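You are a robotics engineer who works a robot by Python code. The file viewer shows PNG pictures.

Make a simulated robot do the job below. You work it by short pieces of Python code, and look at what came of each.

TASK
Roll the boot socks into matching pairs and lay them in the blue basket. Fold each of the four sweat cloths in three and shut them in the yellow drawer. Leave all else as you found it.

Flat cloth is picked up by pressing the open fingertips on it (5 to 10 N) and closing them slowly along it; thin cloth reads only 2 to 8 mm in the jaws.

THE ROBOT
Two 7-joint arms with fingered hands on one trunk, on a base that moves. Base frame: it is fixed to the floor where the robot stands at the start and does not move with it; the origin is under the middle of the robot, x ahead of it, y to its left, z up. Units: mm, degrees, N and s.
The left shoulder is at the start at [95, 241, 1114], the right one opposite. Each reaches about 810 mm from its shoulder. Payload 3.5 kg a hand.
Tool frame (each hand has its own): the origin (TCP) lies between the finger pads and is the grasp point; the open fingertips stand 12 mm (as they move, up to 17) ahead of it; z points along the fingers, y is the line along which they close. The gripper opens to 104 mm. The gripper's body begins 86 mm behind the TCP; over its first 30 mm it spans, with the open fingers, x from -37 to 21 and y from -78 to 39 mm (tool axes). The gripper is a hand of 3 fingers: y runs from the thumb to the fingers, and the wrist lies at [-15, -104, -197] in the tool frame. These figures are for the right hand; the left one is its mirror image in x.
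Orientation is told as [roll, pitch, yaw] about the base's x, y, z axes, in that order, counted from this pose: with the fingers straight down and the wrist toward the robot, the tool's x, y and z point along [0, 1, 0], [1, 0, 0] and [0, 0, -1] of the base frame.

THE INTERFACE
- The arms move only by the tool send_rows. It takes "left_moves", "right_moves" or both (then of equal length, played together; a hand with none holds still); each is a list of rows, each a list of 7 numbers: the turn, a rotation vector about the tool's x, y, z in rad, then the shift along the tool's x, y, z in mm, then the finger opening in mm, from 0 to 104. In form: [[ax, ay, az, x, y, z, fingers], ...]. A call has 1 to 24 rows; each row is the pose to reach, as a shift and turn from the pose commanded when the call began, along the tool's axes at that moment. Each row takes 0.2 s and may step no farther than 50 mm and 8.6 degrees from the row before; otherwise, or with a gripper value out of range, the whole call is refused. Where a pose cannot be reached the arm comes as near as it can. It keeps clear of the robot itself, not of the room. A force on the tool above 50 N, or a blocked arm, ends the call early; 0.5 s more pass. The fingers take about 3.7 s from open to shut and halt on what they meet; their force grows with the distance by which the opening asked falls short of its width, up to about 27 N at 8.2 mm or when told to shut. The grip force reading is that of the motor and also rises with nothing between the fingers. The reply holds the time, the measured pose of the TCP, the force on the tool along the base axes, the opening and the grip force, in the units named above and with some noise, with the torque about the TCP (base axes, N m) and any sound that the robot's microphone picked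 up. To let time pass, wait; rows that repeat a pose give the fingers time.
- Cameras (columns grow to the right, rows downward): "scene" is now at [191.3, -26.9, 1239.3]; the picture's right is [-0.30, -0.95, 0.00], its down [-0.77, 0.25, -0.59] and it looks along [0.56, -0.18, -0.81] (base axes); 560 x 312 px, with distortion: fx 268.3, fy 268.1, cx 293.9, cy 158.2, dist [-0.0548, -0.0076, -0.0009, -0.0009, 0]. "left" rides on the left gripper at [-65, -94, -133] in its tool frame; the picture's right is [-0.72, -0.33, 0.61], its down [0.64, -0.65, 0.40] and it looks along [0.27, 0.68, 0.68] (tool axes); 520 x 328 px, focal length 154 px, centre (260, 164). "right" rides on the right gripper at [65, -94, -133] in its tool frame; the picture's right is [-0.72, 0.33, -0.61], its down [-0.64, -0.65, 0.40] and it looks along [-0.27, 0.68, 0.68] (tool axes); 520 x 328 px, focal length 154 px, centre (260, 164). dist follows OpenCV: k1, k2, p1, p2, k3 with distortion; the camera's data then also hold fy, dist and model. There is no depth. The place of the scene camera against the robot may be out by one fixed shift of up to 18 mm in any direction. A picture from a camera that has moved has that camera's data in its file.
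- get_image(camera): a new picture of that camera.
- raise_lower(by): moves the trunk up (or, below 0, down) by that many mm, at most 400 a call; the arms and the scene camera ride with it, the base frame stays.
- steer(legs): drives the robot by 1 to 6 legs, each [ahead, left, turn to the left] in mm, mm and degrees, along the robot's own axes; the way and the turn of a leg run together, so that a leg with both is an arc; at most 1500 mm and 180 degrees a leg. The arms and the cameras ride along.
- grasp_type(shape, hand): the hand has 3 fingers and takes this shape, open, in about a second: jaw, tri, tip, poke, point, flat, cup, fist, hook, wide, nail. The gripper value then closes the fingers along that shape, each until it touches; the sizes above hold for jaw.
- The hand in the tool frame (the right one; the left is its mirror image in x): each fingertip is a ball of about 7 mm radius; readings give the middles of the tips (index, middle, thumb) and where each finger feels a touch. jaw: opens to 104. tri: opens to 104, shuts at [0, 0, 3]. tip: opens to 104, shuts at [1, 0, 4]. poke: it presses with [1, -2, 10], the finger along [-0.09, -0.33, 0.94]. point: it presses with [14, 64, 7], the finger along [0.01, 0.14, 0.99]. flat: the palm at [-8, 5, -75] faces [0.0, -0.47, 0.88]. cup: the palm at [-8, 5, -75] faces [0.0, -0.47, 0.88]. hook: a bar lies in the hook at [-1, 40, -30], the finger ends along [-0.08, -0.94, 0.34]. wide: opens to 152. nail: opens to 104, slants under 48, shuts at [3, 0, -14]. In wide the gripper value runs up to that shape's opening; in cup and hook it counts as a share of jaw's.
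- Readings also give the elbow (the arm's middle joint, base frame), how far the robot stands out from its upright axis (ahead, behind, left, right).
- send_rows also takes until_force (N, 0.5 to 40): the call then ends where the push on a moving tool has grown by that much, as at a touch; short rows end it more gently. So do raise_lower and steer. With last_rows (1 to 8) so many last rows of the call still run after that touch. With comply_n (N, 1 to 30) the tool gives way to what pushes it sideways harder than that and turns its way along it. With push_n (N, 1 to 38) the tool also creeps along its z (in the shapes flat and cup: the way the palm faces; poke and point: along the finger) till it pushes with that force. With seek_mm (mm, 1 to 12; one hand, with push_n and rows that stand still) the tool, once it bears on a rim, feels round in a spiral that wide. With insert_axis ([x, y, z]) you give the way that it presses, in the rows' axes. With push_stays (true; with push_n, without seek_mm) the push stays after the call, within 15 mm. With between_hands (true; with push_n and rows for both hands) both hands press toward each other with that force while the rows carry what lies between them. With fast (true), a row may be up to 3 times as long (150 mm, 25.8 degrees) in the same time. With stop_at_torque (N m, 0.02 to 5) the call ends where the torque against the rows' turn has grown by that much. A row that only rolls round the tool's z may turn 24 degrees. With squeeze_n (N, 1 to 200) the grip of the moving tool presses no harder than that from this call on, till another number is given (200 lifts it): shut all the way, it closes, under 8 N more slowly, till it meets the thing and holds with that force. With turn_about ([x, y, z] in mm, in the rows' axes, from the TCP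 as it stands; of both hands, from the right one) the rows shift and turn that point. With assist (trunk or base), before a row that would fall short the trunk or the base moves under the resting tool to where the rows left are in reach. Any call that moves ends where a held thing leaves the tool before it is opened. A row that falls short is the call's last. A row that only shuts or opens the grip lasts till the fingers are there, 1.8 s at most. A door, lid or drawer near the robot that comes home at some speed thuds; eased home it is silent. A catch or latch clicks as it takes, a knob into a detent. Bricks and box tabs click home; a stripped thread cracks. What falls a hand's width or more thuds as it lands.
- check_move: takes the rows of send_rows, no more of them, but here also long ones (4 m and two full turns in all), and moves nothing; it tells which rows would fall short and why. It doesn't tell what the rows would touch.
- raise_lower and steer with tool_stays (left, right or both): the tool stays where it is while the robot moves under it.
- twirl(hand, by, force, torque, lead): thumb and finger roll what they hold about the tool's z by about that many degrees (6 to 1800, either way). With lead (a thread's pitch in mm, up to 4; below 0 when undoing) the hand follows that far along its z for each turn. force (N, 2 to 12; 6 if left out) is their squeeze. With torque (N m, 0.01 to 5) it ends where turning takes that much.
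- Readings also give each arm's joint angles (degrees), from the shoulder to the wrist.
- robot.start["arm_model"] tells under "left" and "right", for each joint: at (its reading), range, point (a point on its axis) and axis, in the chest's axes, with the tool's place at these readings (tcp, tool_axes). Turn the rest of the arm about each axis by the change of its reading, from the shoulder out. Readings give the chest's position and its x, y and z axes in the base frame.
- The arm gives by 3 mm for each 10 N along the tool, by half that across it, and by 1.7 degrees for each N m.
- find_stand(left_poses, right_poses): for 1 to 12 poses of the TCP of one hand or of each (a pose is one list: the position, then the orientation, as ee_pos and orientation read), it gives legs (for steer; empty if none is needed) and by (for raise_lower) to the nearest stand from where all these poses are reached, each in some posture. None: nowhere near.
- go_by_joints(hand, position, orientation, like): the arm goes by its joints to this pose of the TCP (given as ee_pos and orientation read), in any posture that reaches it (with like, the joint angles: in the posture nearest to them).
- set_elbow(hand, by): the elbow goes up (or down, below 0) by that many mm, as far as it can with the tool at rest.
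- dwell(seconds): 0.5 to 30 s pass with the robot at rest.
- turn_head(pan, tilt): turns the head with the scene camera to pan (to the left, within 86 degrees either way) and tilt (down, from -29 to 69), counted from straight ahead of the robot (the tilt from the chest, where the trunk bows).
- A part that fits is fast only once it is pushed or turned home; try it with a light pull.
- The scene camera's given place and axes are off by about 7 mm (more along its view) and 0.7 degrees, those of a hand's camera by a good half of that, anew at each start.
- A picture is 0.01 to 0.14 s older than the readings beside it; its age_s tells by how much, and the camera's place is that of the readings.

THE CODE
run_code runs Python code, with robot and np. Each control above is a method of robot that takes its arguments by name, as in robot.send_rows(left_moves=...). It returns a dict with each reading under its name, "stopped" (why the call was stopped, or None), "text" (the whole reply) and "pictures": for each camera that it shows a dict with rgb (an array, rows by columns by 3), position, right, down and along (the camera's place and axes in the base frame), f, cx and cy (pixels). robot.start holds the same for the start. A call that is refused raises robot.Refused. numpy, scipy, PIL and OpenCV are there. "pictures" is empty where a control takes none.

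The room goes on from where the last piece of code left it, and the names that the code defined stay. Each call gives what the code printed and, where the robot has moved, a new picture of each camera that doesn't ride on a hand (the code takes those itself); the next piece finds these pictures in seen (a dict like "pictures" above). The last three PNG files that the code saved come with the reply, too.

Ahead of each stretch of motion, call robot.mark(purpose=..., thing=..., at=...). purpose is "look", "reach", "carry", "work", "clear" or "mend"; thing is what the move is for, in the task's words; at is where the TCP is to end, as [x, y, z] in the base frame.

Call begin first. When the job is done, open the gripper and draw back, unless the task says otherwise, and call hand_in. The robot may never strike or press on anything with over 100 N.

Request:
begin()

```text
The code runs in /workdir/runs/start0.
t: 0.0
left_ee_pos: [567.3, -7.4, 897.4]
left_orientation: [0.0, 0.0, 0.0]
left_force: [0.0, 0.0, 0.0]
left_ft_torque: [0.0, 0.0, 0.0]
left_gripper_width: 103.5
left_grasp_force: 0.1
left_shape: jaw
left_fingertips: [[-6.2, 58.0, 2.7], [11.3, 59.0, 4.5], [-1.0, -59.0, 1.6]]
left_joint angles: [75.8, 6.9, -61.9, 94.6, 27.1, -100.8, 63.9]
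left_elbow: [372.0, 252.0, 992.0]
right_ee_pos: [331.9, -382.7, 789.0]
right_orientation: [0.0, 0.0, 0.1]
right_force: [0.0, 0.0, 0.0]
right_ft_torque: [0.0, 0.0, 0.0]
right_gripper_width: 103.5
right_grasp_force: 0.0
right_shape: jaw
right_fingertips: [[5.8, 57.4, 3.1], [-10.8, 58.6, 4.5], [0.2, -58.6, 1.6]]
right_joint angles: [-39.8, 47.4, 34.5, 142.4, 41.5, -61.0, 23.5]
right_elbow: [-42.0, -474.0, 976.0]
trunk travel left (down, up): [-212.0, 542.0]
robot x, y, heading: [1.1, -2.3, -0.0]
stands out: [640.0, 240.0, 320.0, 550.0]
chest position: [75.2, 0.0, 1117.9]
chest axes: [[0.978, 0.0, -0.2088], [0.0, 1.0, 0.0], [0.2088, 0.0, 0.978]]
head pan, tilt: [-17.7, 53.9]
at 0 s; pictures: scene
```

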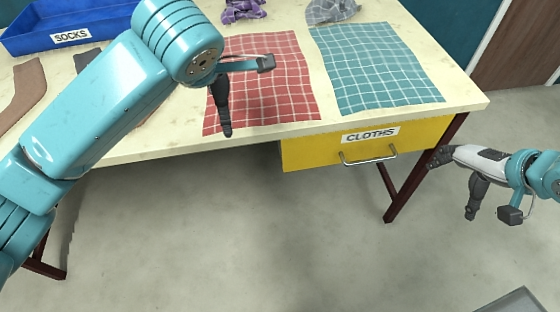

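```python
from PIL import Image
import cv2, json
def save(p,name,s=2):
    im=Image.fromarray(p['rgb']); im=im.resize((int(im.width*s),int(im.height*s)),Image.LANCZOS); im.save(name)
print(robot.start.keys())
for c in ['scene','left','right']:
    r=robot.get_image(camera=c)
    p=r['pictures'][c]
    print({k:v for k,v in p.items() if k!='rgb'})
    save(p,c+'.png',2.5)
print(robot.start['arm_model'])
print(r.keys())
```

```text
dict_keys(['stopped', 'text', 't', 'left_ee_pos', 'left_orientation', 'left_force', 'left_ft_torque', 'left_gripper_width', 'left_grasp_force', 'left_shape', 'left_fingertips', 'left_joint angles', 'left_elbow', 'right_ee_pos', 'right_orientation', 'right_force', 'right_ft_torque', 'right_gripper_width', 'right_grasp_force', 'right_shape', 'right_fingertips', 'right_joint angles', 'right_elbow', 'trunk travel left (down, up)', 'robot x, y, heading', 'stands out', 'chest position', 'chest axes', 'head pan, tilt', 'pictures', 'arm_model'])
{'position': array([ 191.3,  -26.9, 1239.3]), 'right': array([-0.304 , -0.9527,  0.    ]), 'down': array([-0.7697,  0.2456, -0.5892]), 'along': array([ 0.5614, -0.1791, -0.808 ]), 'f': 268.3, 'cx': 293.9, 'cy': 158.2, 'fy': 268.1, 'dist': array([-0.0548, -0.0076, -0.0009, -0.0009,  0.    ]), 'model': 'radial', 'age_s': 0.037}
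{'position': array([ 474.1,  -73.2, 1030.5]), 'right': array([-0.3275, -0.7182, -0.6139]), 'down': array([-0.6511,  0.6424, -0.4043]), 'along': array([ 0.6848,  0.2673, -0.6779]), 'f': 154.2, 'cx': 260.0, 'cy': 164.0, 'age_s': 0.037}
{'position': array([ 238.4, -317.3,  922.2]), 'right': array([ 0.3256, -0.7194,  0.6136]), 'down': array([-0.6534, -0.6403, -0.4039]), 'along': array([ 0.6835, -0.2693, -0.6785]), 'f': 154.2, 'cx': 260.0, 'cy': 164.0, 'age_s': 0.032}
{'left': {'at': [75.84, 6.94, -61.87, 94.57, 27.14, -100.82, 63.9], 'range': [[-66.0, 170.0], [-23.0, 147.0], [-147.0, 147.0], [2.0, 144.0], [-164.0, 164.0], [-115.0, 115.0], [-172.0, 172.0]], 'point': [[20.0, 173.5, 0.0], [20.0, 240.5, 0.0], [107.1, 251.4, -22.0], [316.6, 251.8, -60.8], [357.2, 174.7, -26.8], [384.0, 7.6, 58.2], [425.5, 7.6, 22.2]], 'axis': [[0.0, -1.0, 0.0], [0.2446, 0.0, 0.9696], [-0.9625, -0.1208, 0.2428], [-0.1605, -0.4681, -0.869], [-0.1412, 0.8822, -0.4491], [-0.5884, -0.4396, -0.6786], [-0.7555, -0.0001, 0.6552]], 'slides': [False, False, False, False, False, False, False], 'tcp': [527.3, -7.4, -112.8], 'tool_axes': [[0.0002, 1.0, 0.0003], [0.9779, -0.0002, 0.2091], [0.2091, 0.0003, -0.9779]]}, 'right': {'at': [-39.75, 47.4, 34.52, 142.44, 41.54, -60.96, 23.5], 'range': [[-66.0, 170.0], [-23.0, 147.0], [-147.0, 147.0], [2.0, 144.0], [-164.0, 164.0], [-115.0, 115.0], [-172.0, 172.0]], 'point': [[20.0, -173.5, 0.0], [20.0, -240.5, 0.0], [-19.2, -307.1, -47.1], [-84.7, -473.5, -162.9], [7.7, -464.0, -151.1], [176.5, -397.8, -96.9], [218.1, -397.8, -132.9]], 'axis': [[0.0, -1.0, 0.0], [-0.7688, 0.0, 0.6395], [-0.4329, -0.7361, -0.5204], [-0.0478, -0.5577, 0.8286], [0.8919, 0.3496, 0.2868], [0.2624, -0.9167, 0.3014], [0.7549, 0.0004, -0.6558]], 'slides': [False, False, False, False, False, False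, False], 'tcp': [319.7, -382.7, -268.0], 'tool_axes': [[-0.0009, 1.0, -0.0004], [0.9781, 0.001, 0.2082], [0.2082, -0.0002, -0.9781]]}}
dict_keys(['stopped', 'text', 'taken', 'pictures'])
at 0 s; pictures: scene.png, left.png, right.png
```

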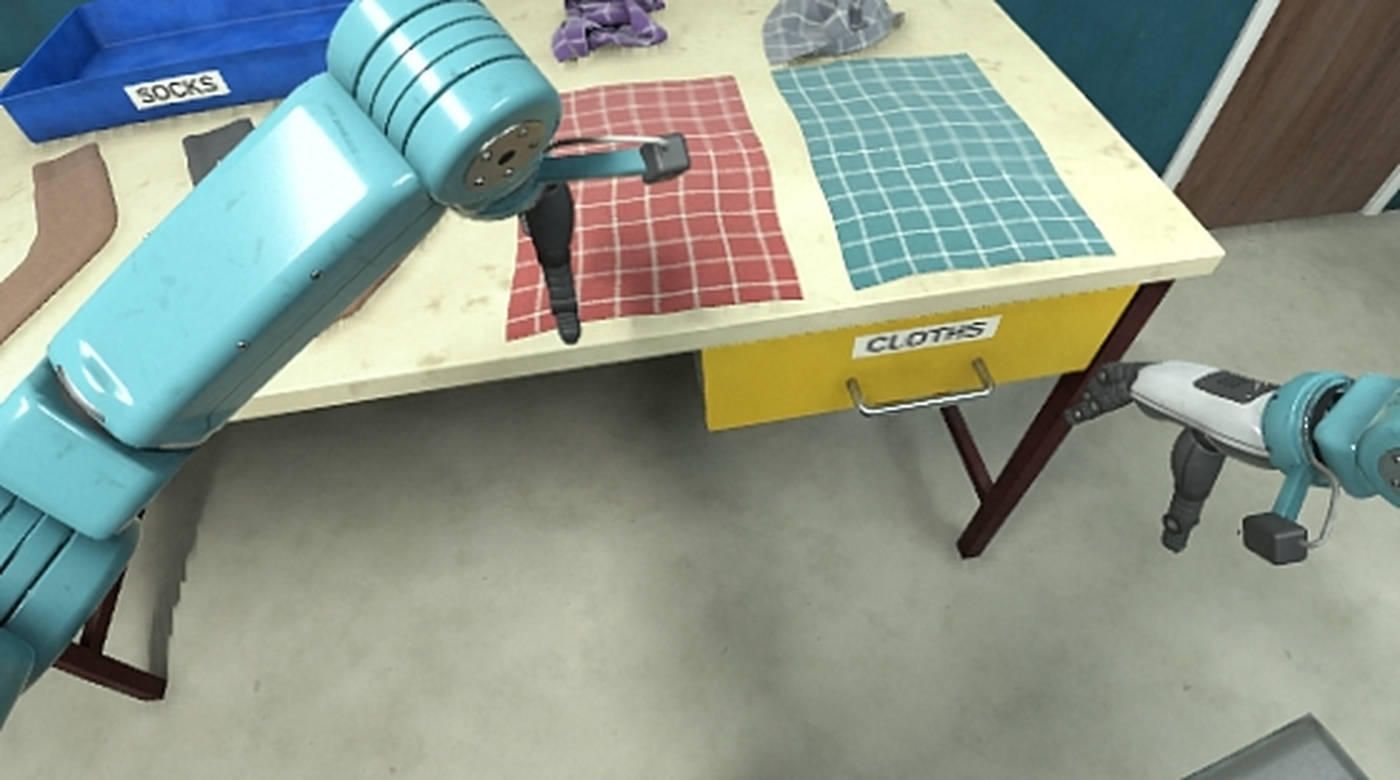

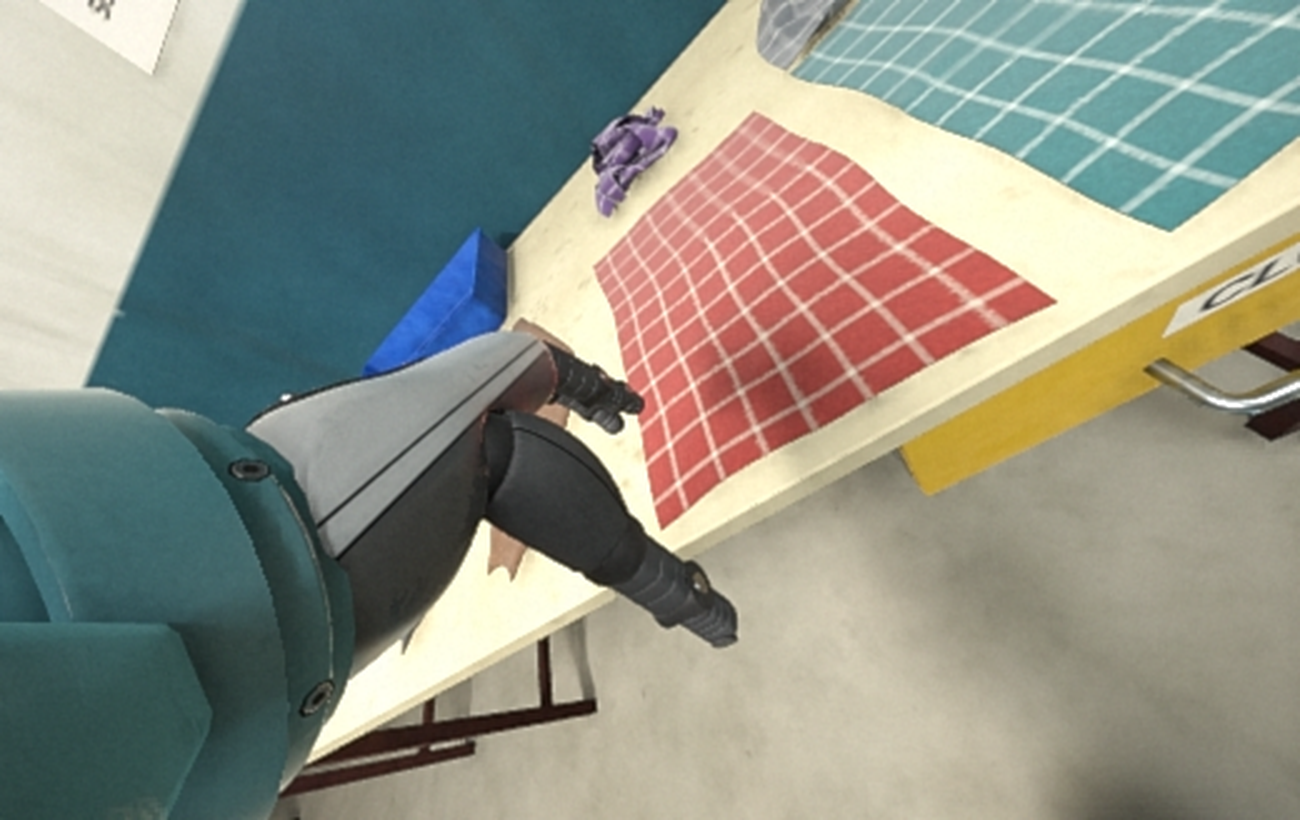

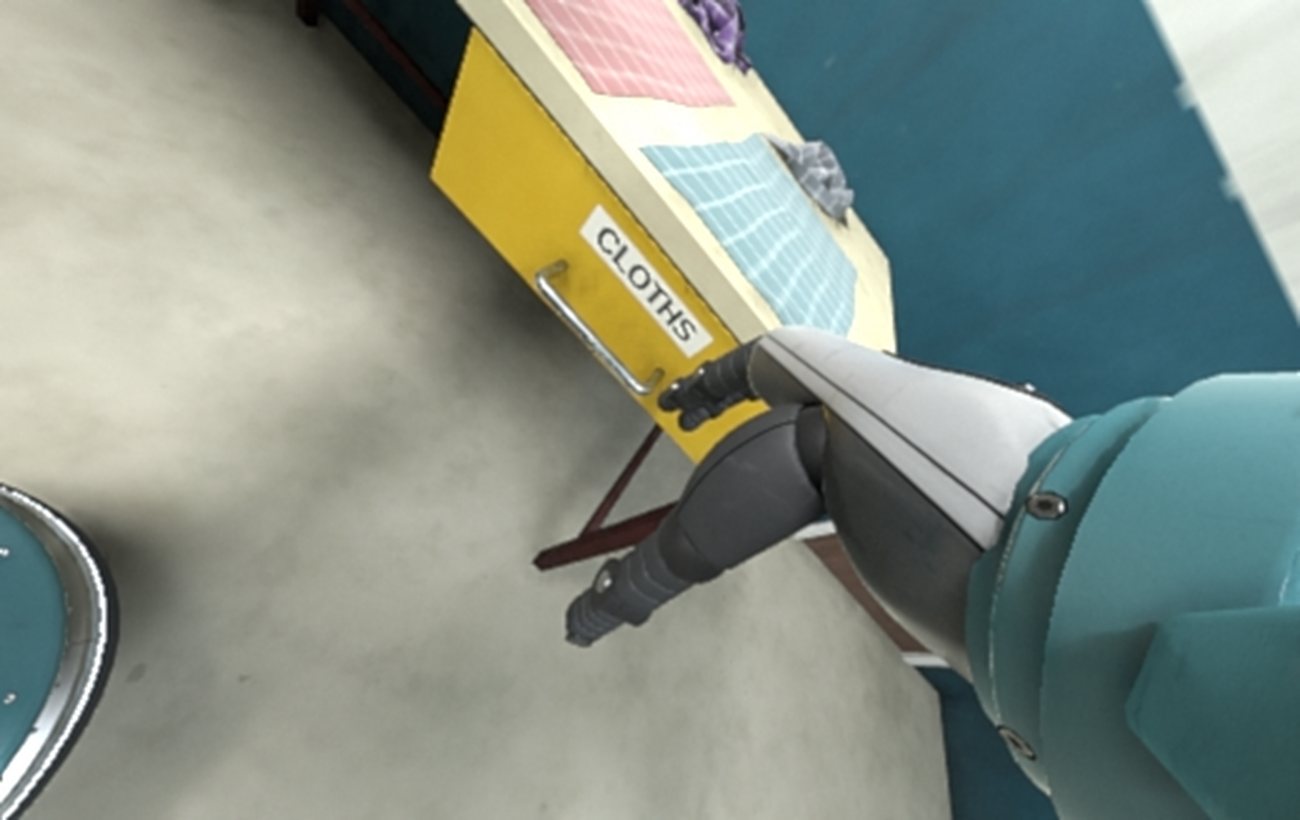

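```python
from scipy.spatial.transform import Rotation as Rot
P0={c:robot.get_image(camera=c)['pictures'][c] for c in ['scene','left','right']}
def ray(p,u,v):
    if 'dist' in p and p.get('dist') is not None:
        K=np.array([[p['f'],0,p['cx']],[0,p.get('fy',p['f']),p['cy']],[0,0,1.]])
        x,y=cv2.undistortPoints(np.array([[[u,v]]],float),K,np.array(p['dist'],float))[0,0]
    else:
        x=(u-p['cx'])/p['f']; y=(v-p['cy'])/p['f']
    d=x*np.array(p['right'])+y*np.array(p['down'])+np.array(p['along'])
    return np.array(p['position'],float),d/np.linalg.norm(d)
def onz(p,u,v,z):
    o,d=ray(p,u,v); return o+d*(z-o[2])/d[2]
def proj(p,X):
    X=np.atleast_2d(np.array(X,float))-np.array(p['position'])
    x=X@p['right']; y=X@p['down']; z=X@p['along']
    x=x/z;y=y/z
    if 'dist' in p and p.get('dist') is not None:
        k1,k2,p1,p2,k3=p['dist']; r2=x*x+y*y
        r2c=np.minimum(r2,3.0)
        f=1+k1*r2c+k2*r2c**2+k3*r2c**3
        x,y=x*f+2*p1*x*y+p2*(r2+2*x*x), y*f+p1*(r2+2*y*y)+2*p2*x*y
    uv=np.stack([p['f']*x+p['cx'],p.get('fy',p['f'])*y+p['cy']],1)
    uv[z<=0]=-1e4
    return uv
def tri(obs):
    A=np.zeros((3,3));b=np.zeros(3);rs=[]
    for p,u,v in obs:
        o,d=ray(p,u,v);M=np.eye(3)-np.outer(d,d);A+=M;b+=M@o;rs.append((o,M))
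    X=np.linalg.solve(A,b)
    return X.round(1),[round(float(np.linalg.norm(M@(X-o))),1) for o,M in rs]
s=2.5
def q(u,v): return ((u+.5)/s-.5,(v+.5)/s-.5)
S,L,R_=P0['scene'],P0['left'],P0['right']
print('red near right',tri([(S,*q(803,298)),(L,*q(1056,301)),(R_,*q(595,93))]))
print('red near left',tri([(S,*q(507,341)),(L,*q(662,528))]))
print('red far right',tri([(S,*q(733,76)),(L,*q(753,112)),(R_,*q(735,105))]))
print('teal near left',tri([(S,*q(856,290)),(L,*q(1172,231)),(R_,*q(640,148))]))
print('drawer bl',tri([(S,*q(709,431)),(L,*q(928,494)),(R_,*q(431,176))]))
print('handle l base',tri([(S,*q(852,384)),(L,*q(1155,368)),(R_,*q(560,266))]))
print('handle r base',tri([(S,*q(979,364)),(R_,*q(657,375))]))
print('handle l corner',tri([(S,*q(864,411)),(R_,*q(541,279))]))
print('handle r corner',tri([(S,*q(991,391)),(R_,*q(645,391))]))
robot.mark(purpose='look',thing='socks, basket and cloths on the table',at=[567,-7,897])
r=robot.turn_head(pan=25,tilt=38)
A1=robot.get_image(camera='scene')['pictures']['scene']; save(A1,'a1.png',2.5)
```

```text
red near right (array([ 580.6, -211.2,  795.9]), [7.1, 7.4, 0.5])
red near left (array([601.2,  44.5, 812.5]), [0.1, 0.1])
red far right (array([ 983.8, -271.4,  791.1]), [6.9, 5.6, 1.7])
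teal near left (array([ 575.5, -261. ,  795.5]), [7.6, 7.6, 0.1])
drawer bl (array([ 578.5, -115.7,  626.7]), [5.5, 5.6, 1.2])
handle l base (array([ 557.6, -266.1,  672.8]), [8.7, 6.9, 2.0])
handle r base (array([ 537.7, -409.2,  676.8]), [6.6, 6.6])
handle l corner (array([ 518.3, -266.7,  680.6]), [3.8, 3.8])
handle r corner (array([ 501. , -402.7,  680.8]), [4.3, 4.3])
at 2 s; pictures: scene, a1.png
```

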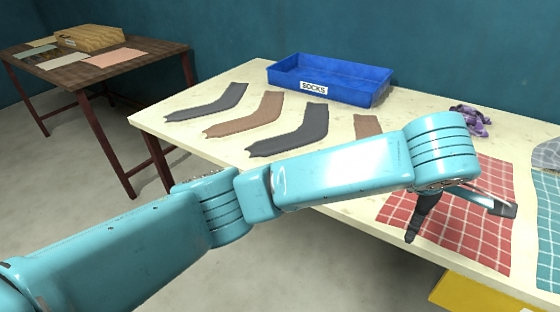

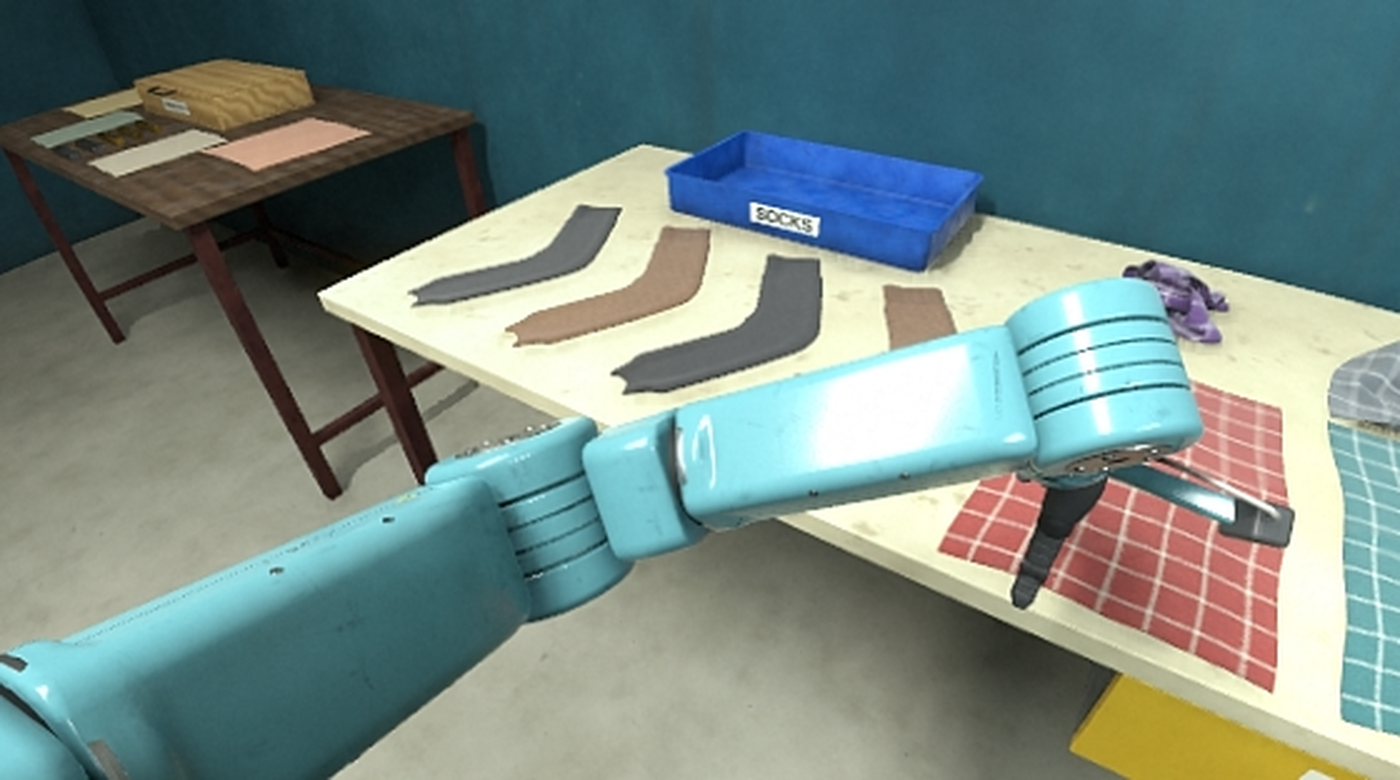

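```python
from PIL import ImageDraw
def ortho(p,z,x0,x1,y0,y1,name=None,res=1.0,grid=100,pts=None):
    # up = +x, left = +y
    H=int((x1-x0)/res);W=int((y1-y0)/res)
    xs=x1-(np.arange(H)+.5)*res; ys=y1-(np.arange(W)+.5)*res
    X=np.stack([np.repeat(xs,W),np.tile(ys,H),np.full(H*W,z)],1)
    uv=proj(p,X).astype(np.float32)
    im=cv2.remap(p['rgb'],uv[:,0].reshape(H,W),uv[:,1].reshape(H,W),cv2.INTER_CUBIC)
    if name:
        I=Image.fromarray(im);d=ImageDraw.Draw(I,'RGBA')
        if grid:
            for x in np.arange(np.ceil(x0/grid)*grid,x1,grid):
                r=(x1-x)/res; d.line([(0,r),(W,r)],fill=(255,0,255,70)); d.text((2,r-11),str(int(x)),fill=(255,0,0,255))
            for y in np.arange(np.ceil(y0/grid)*grid,y1,grid):
                c=(y1-y)/res; d.line([(c,0),(c,H)],fill=(255,0,255,70)); d.text((c+2,2),str(int(y)),fill=(255,0,0,255))
        if pts is not None:
            for P in pts:
                r=(x1-P[0])/res;c=(y1-P[1])/res; d.ellipse([c-3,r-3,c+3,r+3],outline=(0,255,0,255),width=2)
        I.save(name)
    return im
ortho(A1,797,450,1450,-400,1200,'o1.png',res=1.2)
r=robot.turn_head(pan=-22,tilt=36)
A2=robot.get_image(camera='scene')['pictures']['scene']; save(A2,'a2.png',2.5)
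ortho(A2,797,450,1450,-800,400,'o2.png',res=1.0)
```

```text
at 3 s; pictures: scene, o1.png, a2.png, o2.png
```

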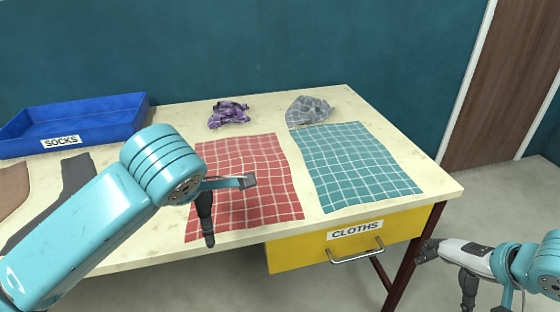

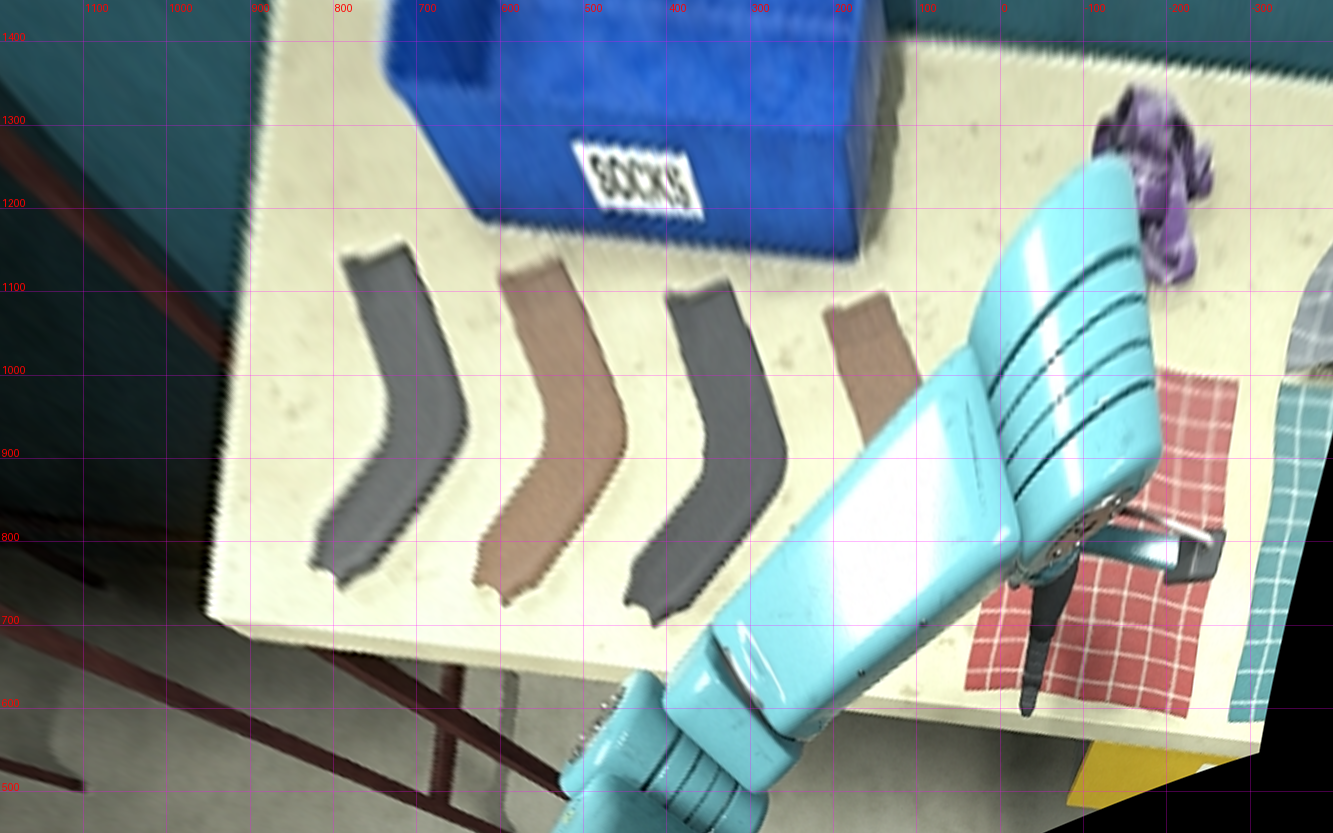

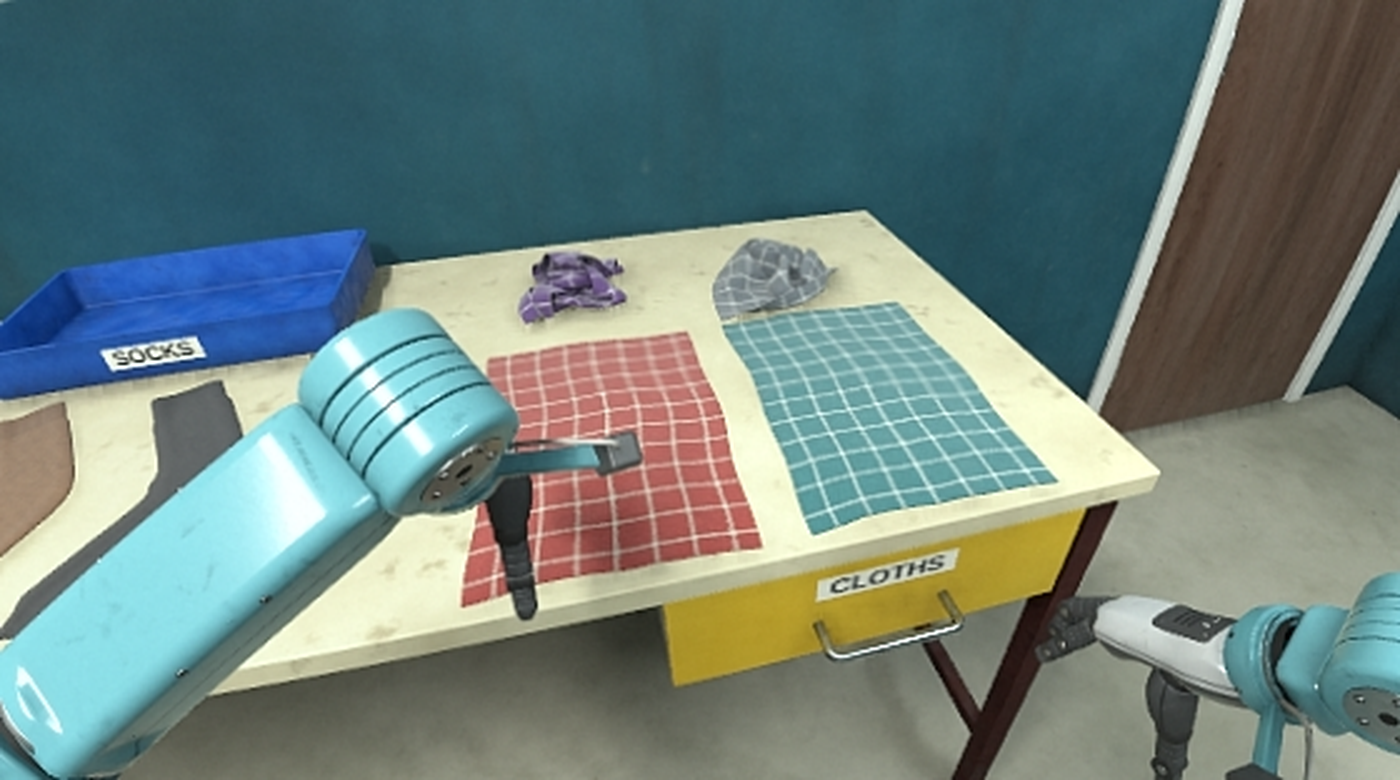

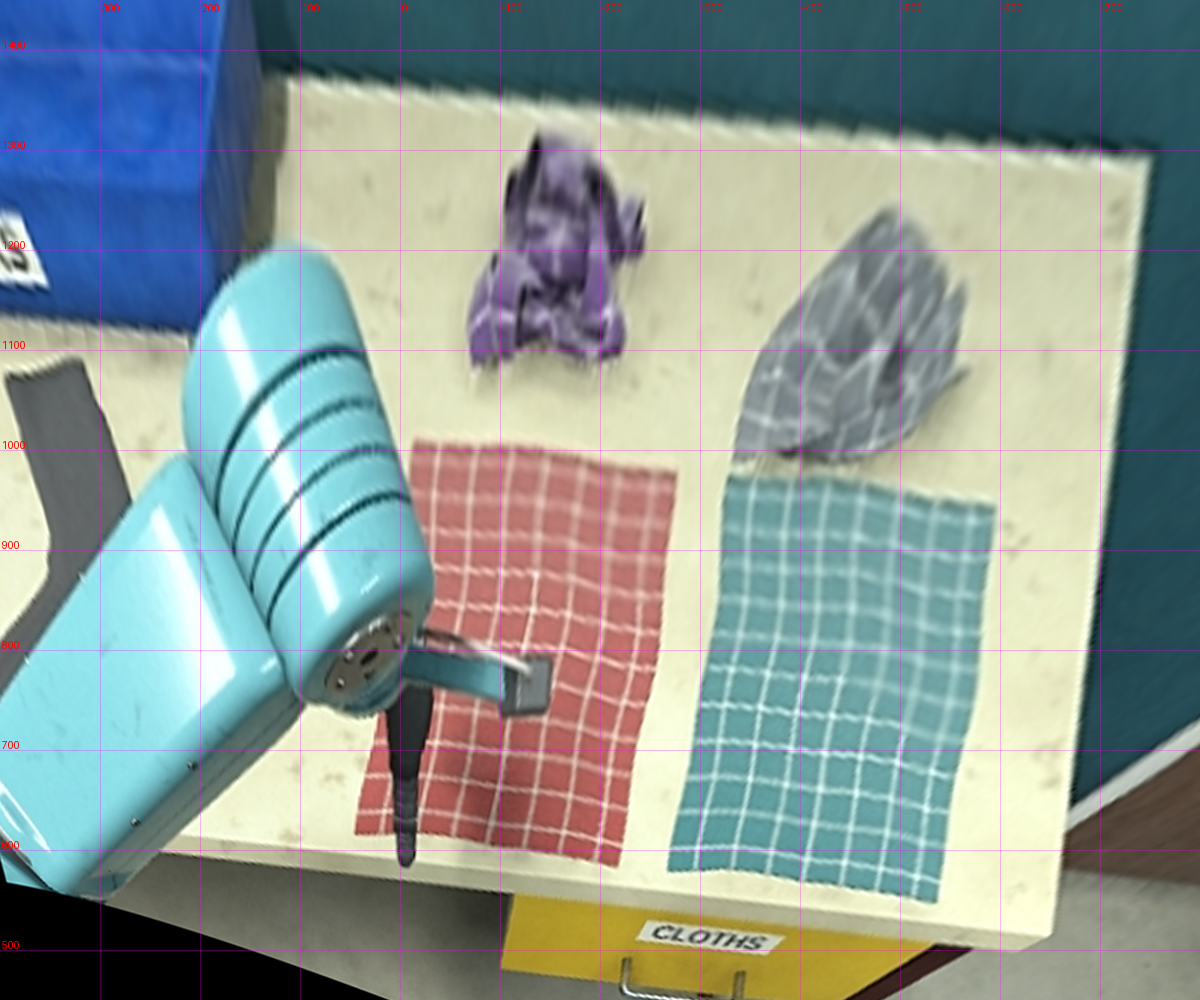

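```python
src=r'''
import numpy as np, cv2
from scipy.spatial.transform import Rotation as Rot, Slerp
from scipy.optimize import least_squares
R0=np.array([[0,1,0],[1,0,0],[0,0,-1.]]).T
def Rof(o): return Rot.from_euler('xyz',o,degrees=True).as_matrix()@R0
def oof(R): return Rot.from_matrix(R@R0.T).as_euler('xyz',degrees=True)
def Rz(a): return Rot.from_euler('z',a,degrees=True).as_matrix()
def Ry(a): return Rot.from_euler('y',a,degrees=True).as_matrix()
def Rx(a): return Rot.from_euler('x',a,degrees=True).as_matrix()
AM=robot.start['arm_model']
def fk(h,qd):
    m=AM[h]; R=np.eye(3); t=np.zeros(3); pts=[]
    for i in range(7):
        a=np.array(m['axis'][i]); a=a/np.linalg.norm(a); p=np.array(m['point'][i])
        pts.append(R@p+t)
        Ri=Rot.from_rotvec(a*np.radians(qd[i]-m['at'][i])).as_matrix()
        t=t+R@(p-Ri@p); R=R@Ri
    return R@np.array(m['tcp'])+t, R@np.array(m['tool_axes']).T, np.array(pts)
def ik(h,p,R,q0,cp,cR,w=0.02):
    pc=cR.T@(np.array(p)-cp); Rc=cR.T@R
    lo,hi=np.array(AM[h]['range']).T
    q0=np.clip(q0,lo+2.1,hi-2.1)
    def f(qd):
        a,b,_=fk(h,qd)
        return np.r_[a-pc,Rot.from_matrix(b@Rc.T).as_rotvec()*300,w*(qd-q0)]
    s=least_squares(f,q0,bounds=(lo+2,hi-2),max_nfev=60)
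    e=f(s.x); _,_,pts=fk(h,s.x)
    return s.x,np.linalg.norm(e[:3]),np.degrees(np.linalg.norm(e[3:6])/300),pts@cR.T+cp
'''
exec(src)
TH=-6.8; O=np.array([597.,0,0]); ZT=797.
def W(u,v,z=None): 
    return O+Rz(TH)@np.array([u,v,0])+np.array([0,0,ZT+(0 if z is None else z)])
def T(p): 
    a=Rz(-TH)@(np.array(p,float)-O); a[2]-=ZT; return a
def RT(yaw=0,pitch=0,roll=0): return Rz(TH+yaw)@Ry(pitch)@Rx(roll)@R0
def orthoT(p,u0,u1,v0,v1,name=None,res=1.0,grid=50,z=0,pts=None):
    H=int((u1-u0)/res);Wd=int((v1-v0)/res)
    us=u1-(np.arange(H)+.5)*res; vs=v1-(np.arange(Wd)+.5)*res
    X=np.stack([np.repeat(us,Wd),np.tile(vs,H),np.full(H*Wd,ZT+z)],1)@Rz(TH).T+O
    uv=proj(p,X).astype(np.float32)
    im=cv2.remap(p['rgb'],uv[:,0].reshape(H,Wd),uv[:,1].reshape(H,Wd),cv2.INTER_CUBIC)
    I=Image.fromarray(im);d=ImageDraw.Draw(I,'RGBA')
    if grid:
        for x in np.arange(np.ceil(u0/grid)*grid,u1,grid):
            r=(u1-x)/res; d.line([(0,r),(Wd,r)],fill=(255,0,255,60)); d.text((2,r-11),str(int(x)),fill=(255,0,0,255))
        for y in np.arange(np.ceil(v0/grid)*grid,v1,grid):
            c=(v1-y)/res; d.line([(c,0),(c,H)],fill=(255,0,255,60)); d.text((c+2,2),str(int(y)),fill=(255,0,0,255))
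    if pts is not None:
        for P in pts:
            r=(u1-P[0])/res;c=(v1-P[1])/res; d.ellipse([c-3,r-3,c+3,r+3],outline=(0,255,0,255),width=2)
    if name: I.save(name)
    return I
orthoT(A1,-100,850,0,1050,'o1.png')
for nm,lp,rp in [('sock',[[*W(80,230,10),*oof(RT(-28))]],[[*W(400,230,10),*oof(RT(26))]]),
                 ('basket',None,[[*W(600,450,60),*oof(RT(0,-20))]]),
                 ('purple',None,[[*W(600,-100,20),*oof(RT(0,0))]])]:
    kw={}
    if lp: kw['left_poses']=[[float(x) for x in a] for a in lp]
    if rp: kw['right_poses']=[[float(x) for x in a] for a in rp]
    r=robot.find_stand(**kw); print(nm,r['text'])
print(T([0,0,0]))
```

```text
sock legs: [[300.0, 300.0, 0.0]]
by: -200.0
basket legs: [[450.0, 375.0, 0.0], [0.0, 0.0, 30.0]]
by: 0.0
purple legs: [[450.0, 0.0, 0.0], [0.0, 0.0, 30.0]]
by: 0.0
[-592.80040834  -70.68716908 -797.        ]
at 3 s; pictures: scene, o1.png
```

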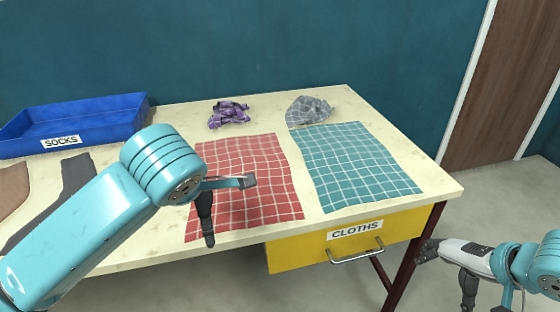

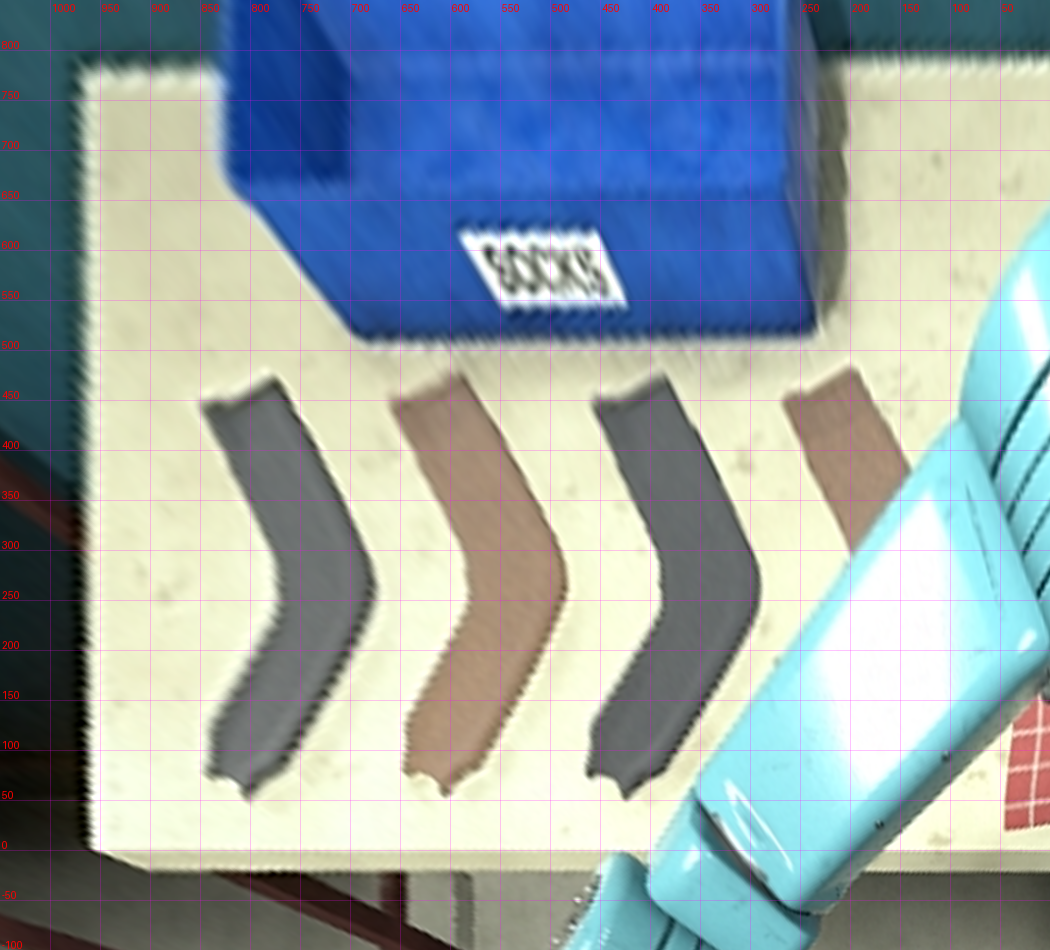

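```python
from scipy.interpolate import PchipInterpolator
ST={}
def upd(r):
    for k,v in r.items():
        if k not in('pictures','arm_model'): ST[k]=v
    return r
upd(r if False else robot.start)
GR={'left':104.,'right':104.}
def pose(h): return np.array(ST[h+'_ee_pos'],float),Rof(ST[h+'_orientation'])
def show(r=None,hs=('left','right')):
    if r is not None and r.get('stopped'): print('STOPPED:',r['stopped'])
    if r is not None:
        for ln in r['text'].split('\n'):
            if not any(ln.startswith(k) for k in ('t:','left_ee','right_ee','left_or','right_or','left_force','right_force','left_ft','right_ft','left_grip','right_grip','left_grasp','right_grasp','left_shape','right_shape','left_fingert','right_fingert','left_joint','right_joint','left_elbow','right_elbow','trunk travel','robot x','stands out','chest','head pan')): print('  |',ln)
    for h in hs:
        p,R=pose(h); e=Rot.from_matrix(Rz(-TH)@R@R0.T).as_euler('xyz',degrees=True)
        print(h,'T',T(p).round(1),'rpy',e.round(1),'g',ST[h+'_gripper_width'],'gf',ST[h+'_grasp_force'],'F',ST[h+'_force'],'q',np.round(ST[h+'_joint angles']).astype(int).tolist())
    b=ST['robot x, y, heading']; print('base',T([b[0],b[1],0])[:2].round(1),round(b[2]-TH,1),'chest',T(ST['chest position']).round(0),'bow',round(np.degrees(np.arcsin(-ST['chest axes'][0][2])),1),'t',ST['t'])
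def plan(wps,v=42.,a=7.5,ease=True,n=None,glin=False):
    hs=list(wps); K=len(wps[hs[0]])
    P={h:[pose(h)[0]]+[np.array(w[0],float) for w in wps[h]] for h in hs}
    Rr={h:[pose(h)[1]]+[w[1] for w in wps[h]] for h in hs}
    G={h:[GR[h]]+[w[2] for w in wps[h]] for h in hs}
    c=[]
    for k in range(K):
        vv=v[k] if hasattr(v,'__len__') else v
        c.append(max(0.3,max(max(np.linalg.norm(P[h][k+1]-P[h][k])/vv,np.degrees(Rot.from_matrix(Rr[h][k+1]@Rr[h][k].T).magnitude())/a) for h in hs)))
    t=np.r_[0,np.cumsum(c)]
    N=n or max(1,int(np.ceil(t[-1]+(1.0 if ease else 0))))
    while True:
        s=np.arange(1,N+1)/N
        if ease and N>=4:
            w=np.ones(N); w[0]=w[-1]=0.5
            s=np.cumsum(w)/w.sum()
        tt=np.minimum(s*t[-1],t[-1]); out={}; ok=True
        for h in hs:
            pp=PchipInterpolator(t,np.array(P[h]))(tt) if K>1 else P[h][0]+np.outer(s,P[h][1]-P[h][0])
            rr=Slerp(t,Rot.from_matrix(np.array(Rr[h])))(tt).as_matrix()
            gg=np.interp(tt,t,G[h]) if glin else [G[h][min(K,max(1,int(np.searchsorted(t,x-1e-9))))] for x in tt]
            out[h]=list(zip(pp,rr,gg))
            pv,rv=P[h][0],Rr[h][0]
            for p_,r_,_ in out[h]:
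                if np.linalg.norm(p_-pv)>49 or np.degrees(Rot.from_matrix(r_@rv.T).magnitude())>8.4: ok=False
                pv,rv=p_,r_
        if ok: return out
        N+=1
def rel(seq,p0,R0_):
    return [[*map(float,Rot.from_matrix(R0_.T@R).as_rotvec()),*map(float,R0_.T@(p-p0)),float(g)] for p,R,g in seq]
def run(out,**kw):
    hs=list(out); N=len(out[hs[0]]); ref={h:pose(h) for h in hs}
    nch=int(np.ceil(N/24)); sz=int(np.ceil(N/nch))
    for i in range(0,N,sz):
        args={h+'_moves':rel(out[h][i:i+sz],*ref[h]) for h in hs}
        r=upd(robot.send_rows(**args,**kw))
        for h in hs:
            l=out[h][min(N,i+sz)-1]; ref[h]=l[:2]; GR[h]=float(l[2])
        if r['stopped']: break
    return r
def go(L=None,R=None,v=42.,a=7.5,ease=True,n=None,glin=False,**kw):
    w={}
    if L: w['left']=L
    if R: w['right']=R
    return run(plan(w,v,a,ease,n,glin),**kw)
def chk(L=None,R=None,v=42.,a=7.5):
    w={}
    if L: w['left']=L
    if R: w['right']=R
    out=plan(w,v,a); N=len(out[list(w)[0]]); idx=np.unique(np.linspace(0,N-1,min(N,24)).round().astype(int))
    r=robot.check_move(**{h+'_moves':rel([out[h][i] for i in idx],*pose(h)) for h in w}); return r['text']
def mark(purpose,thing,at): robot.mark(purpose=purpose,thing=thing,at=[float(x) for x in at])
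def chest_for(u,v,hd,dz=0,bow=12.05,fw=75.2):
    cR=Rz(TH+hd)@Ry(bow); cp=W(u,v); cp[2]=1117.9+dz; return cp+Rz(TH+hd)@np.array([fw,0,0]),cR
def pic(c='scene'): return robot.get_image(camera=c)['pictures'][c]
qL=np.array([30,40,-30,110,20,-80,10.]);qR=np.array([30,40,-30,110,20,-80,10.])
np.set_printoptions(suppress=True,linewidth=200,precision=1)
# mirror check
print(fk('left',qL)[0],fk('right',qL)[0])
for (u,v,hd) in [(-280,300,0),(-250,250,0),(-250,200,20),(-250,150,30),(-250,250,30),(-230,120,20)]:
    cp,cR=chest_for(u,v,hd)
    a=ik('left',W(85,240,10),RT(-28),qL,cp,cR); b=ik('right',W(440,225,10),RT(26),qR,cp,cR)
    print((u,v,hd),'L',a[0].round(),round(a[1],1),'wristC',(cR.T@(a[3][5]-cp)).round(),'el',(cR.T@(a[3][3]-cp)).round(),'| R',b[0].round(),round(b[1],1))
```

```text
[ 508.4  303.7 -291.3] [ 508.3 -303.7 -291.4]
(-280, 300, 0) L [  35.    1.  -62.  125.   -1. -104.   38.] 0.0 wristC [224.   2. -68.] el [ 205.  223. -240.] | R [ 72.  -0. -30.  44.  29. -62.  -5.] 0.0
(-250, 250, 0) L [  27.    8.  -60.  137.   -3. -106.   34.] 0.0 wristC [195.  52. -75.] el [ 172.  260. -261.] | R [ 68.  -2. -35.  54.  26. -66.   5.] 0.0
(-250, 200, 20) L [ 33.   2. -62. 127.   8. -99.  23.] 0.1 wristC [214.  11. -71.] el [ 196.  228. -246.] | R [ 54.  20. -26.  83.  24. -78.  17.] 0.0
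(-250, 150, 30) L [ 37.   3. -61. 124.  18. -95.  16.] 0.0 wristC [236.   7. -66.] el [ 213.  230. -234.] | R [ 48.  27. -22.  90.  23. -81.  23.] 0.0
(-250, 250, 30) L [ 35. -12. -71. 113.   7. -95.  21.] 0.0 wristC [187. -80. -76.] el [ 192.  152. -233.] | R [ 37.  40. -12.  99.  33. -78.  19.] 0.0
(-230, 120, 20) L [ 29.  16. -52. 139.  17. -98.  18.] 0.0 wristC [222.  93. -69.] el [ 178.  299. -252.] | R [ 57.  10. -31.  78.  16. -78.  23.] 0.0
at 3 s; pictures: none, as the robot has not moved
```

```python
def base():
    b=ST['robot x, y, heading']; return np.array([b[0],b[1],0.]),b[2]
def Bp(a,l,z):
    b,hd=base(); return b+Rz(hd)@np.array([a,l,0])+np.array([0,0,ZT+z])
def RB(yaw=0,pitch=0,roll=0): return Rz(base()[1]+yaw)@Ry(pitch)@Rx(roll)@R0
def leg_to(u,v,hd,frm=None):
    b,h0=base() if frm is None else (W(frm[0],frm[1]),frm[2]+TH)
    d=(Rz(-h0)@(W(u,v)-b))[:2]; th=np.radians(hd+TH-h0)
    if abs(th)>1e-3:
        M=np.array([[np.sin(th),-(1-np.cos(th))],[1-np.cos(th),np.sin(th)]])/th; d=np.linalg.solve(M,d)
    return [float(d[0]),float(d[1]),float(np.degrees(th))]
def drive(u,v,hd,**kw): return upd(robot.steer(legs=[leg_to(u,v,hd)],**kw))
def head(pan,tilt): return upd(robot.turn_head(pan=float(pan),tilt=float(tilt)))
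Lw=[(Bp(400,200,140),RB(-35),50)]; Rw=[(Bp(440,-300,140),RB(5),50)]
print(chk(Lw,Rw))
mark('reach','brown boot sock',Lw[0][0])
r=go(Lw,Rw); show(r)
r=drive(-280,150,25); show(r)
head(-18,40)
B1=pic(); save(B1,'a1.png',2.5); orthoT(B1,-100,850,-200,850,'o1.png')
```

```text
right hand would fall short: row 2, 3, 4, 5 (row 2: joint 4 at its end (1 is at the shoulder); short by 10.0 mm and 0.0 degrees; another posture of the arm reaches the last pose; with assist the robot looks for a place from which the rows are in reach)
left fingertips at the last pose, as now bent (base frame): [[445.0, 160.0, 934.0], [456.0, 173.0, 933.0], [353.0, 232.0, 935.0]]
right fingertips at the last pose, as now bent (base frame): [[498.0, -291.0, 934.0], [501.0, -308.0, 933.0], [382.0, -307.0, 935.0]]
  | right hand out of reach, approached as far as the arm can: row 2 (row 2: joint 4 at its end (1 is at the shoulder); short by 10.0 mm and 0.0 degrees)
  | left joints allow a turn about the tool's z of: [160.0, -140.0]
  | right joints allow a turn about the tool's z of: [0.0, -230.0]
left T [-69.4  28.4 108.5] rpy [ 0.  -0.3 -0.7] g 58.2 gf 0.0 F [0.5, 0.0, -0.3] q [75, 19, -62, 111, 35, -100, 62]
right T [-200.  -397.2   15.5] rpy [0.  0.  7.7] g 58.2 gf 0.0 F [0.0, 0.2, 0.0] q [-34, 53, 33, 144, 44, -66, 28]
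base [-591.4  -72.9] 6.8 chest [-518.  -62.  321.] bow 12.0 t 4.0
left T [189.  407.4 108.7] rpy [ 0.   0.  17.2] g 50.1 gf 0.1 F [0.1, 0.0, -0.4] q [76, 19, -62, 110, 35, -100, 62]
right T [195.8 -37.4  15.6] rpy [ 0.   0.  25.7] g 50.1 gf 0.1 F [0.1, 0.1, 0.4] q [-34, 53, 33, 144, 44, -66, 28]
base [-278.1  148.4] 24.8 chest [-210.  183.  321.] bow 12.1 t 6.8
at 8 s; pictures: scene, a1.png, o1.png
```

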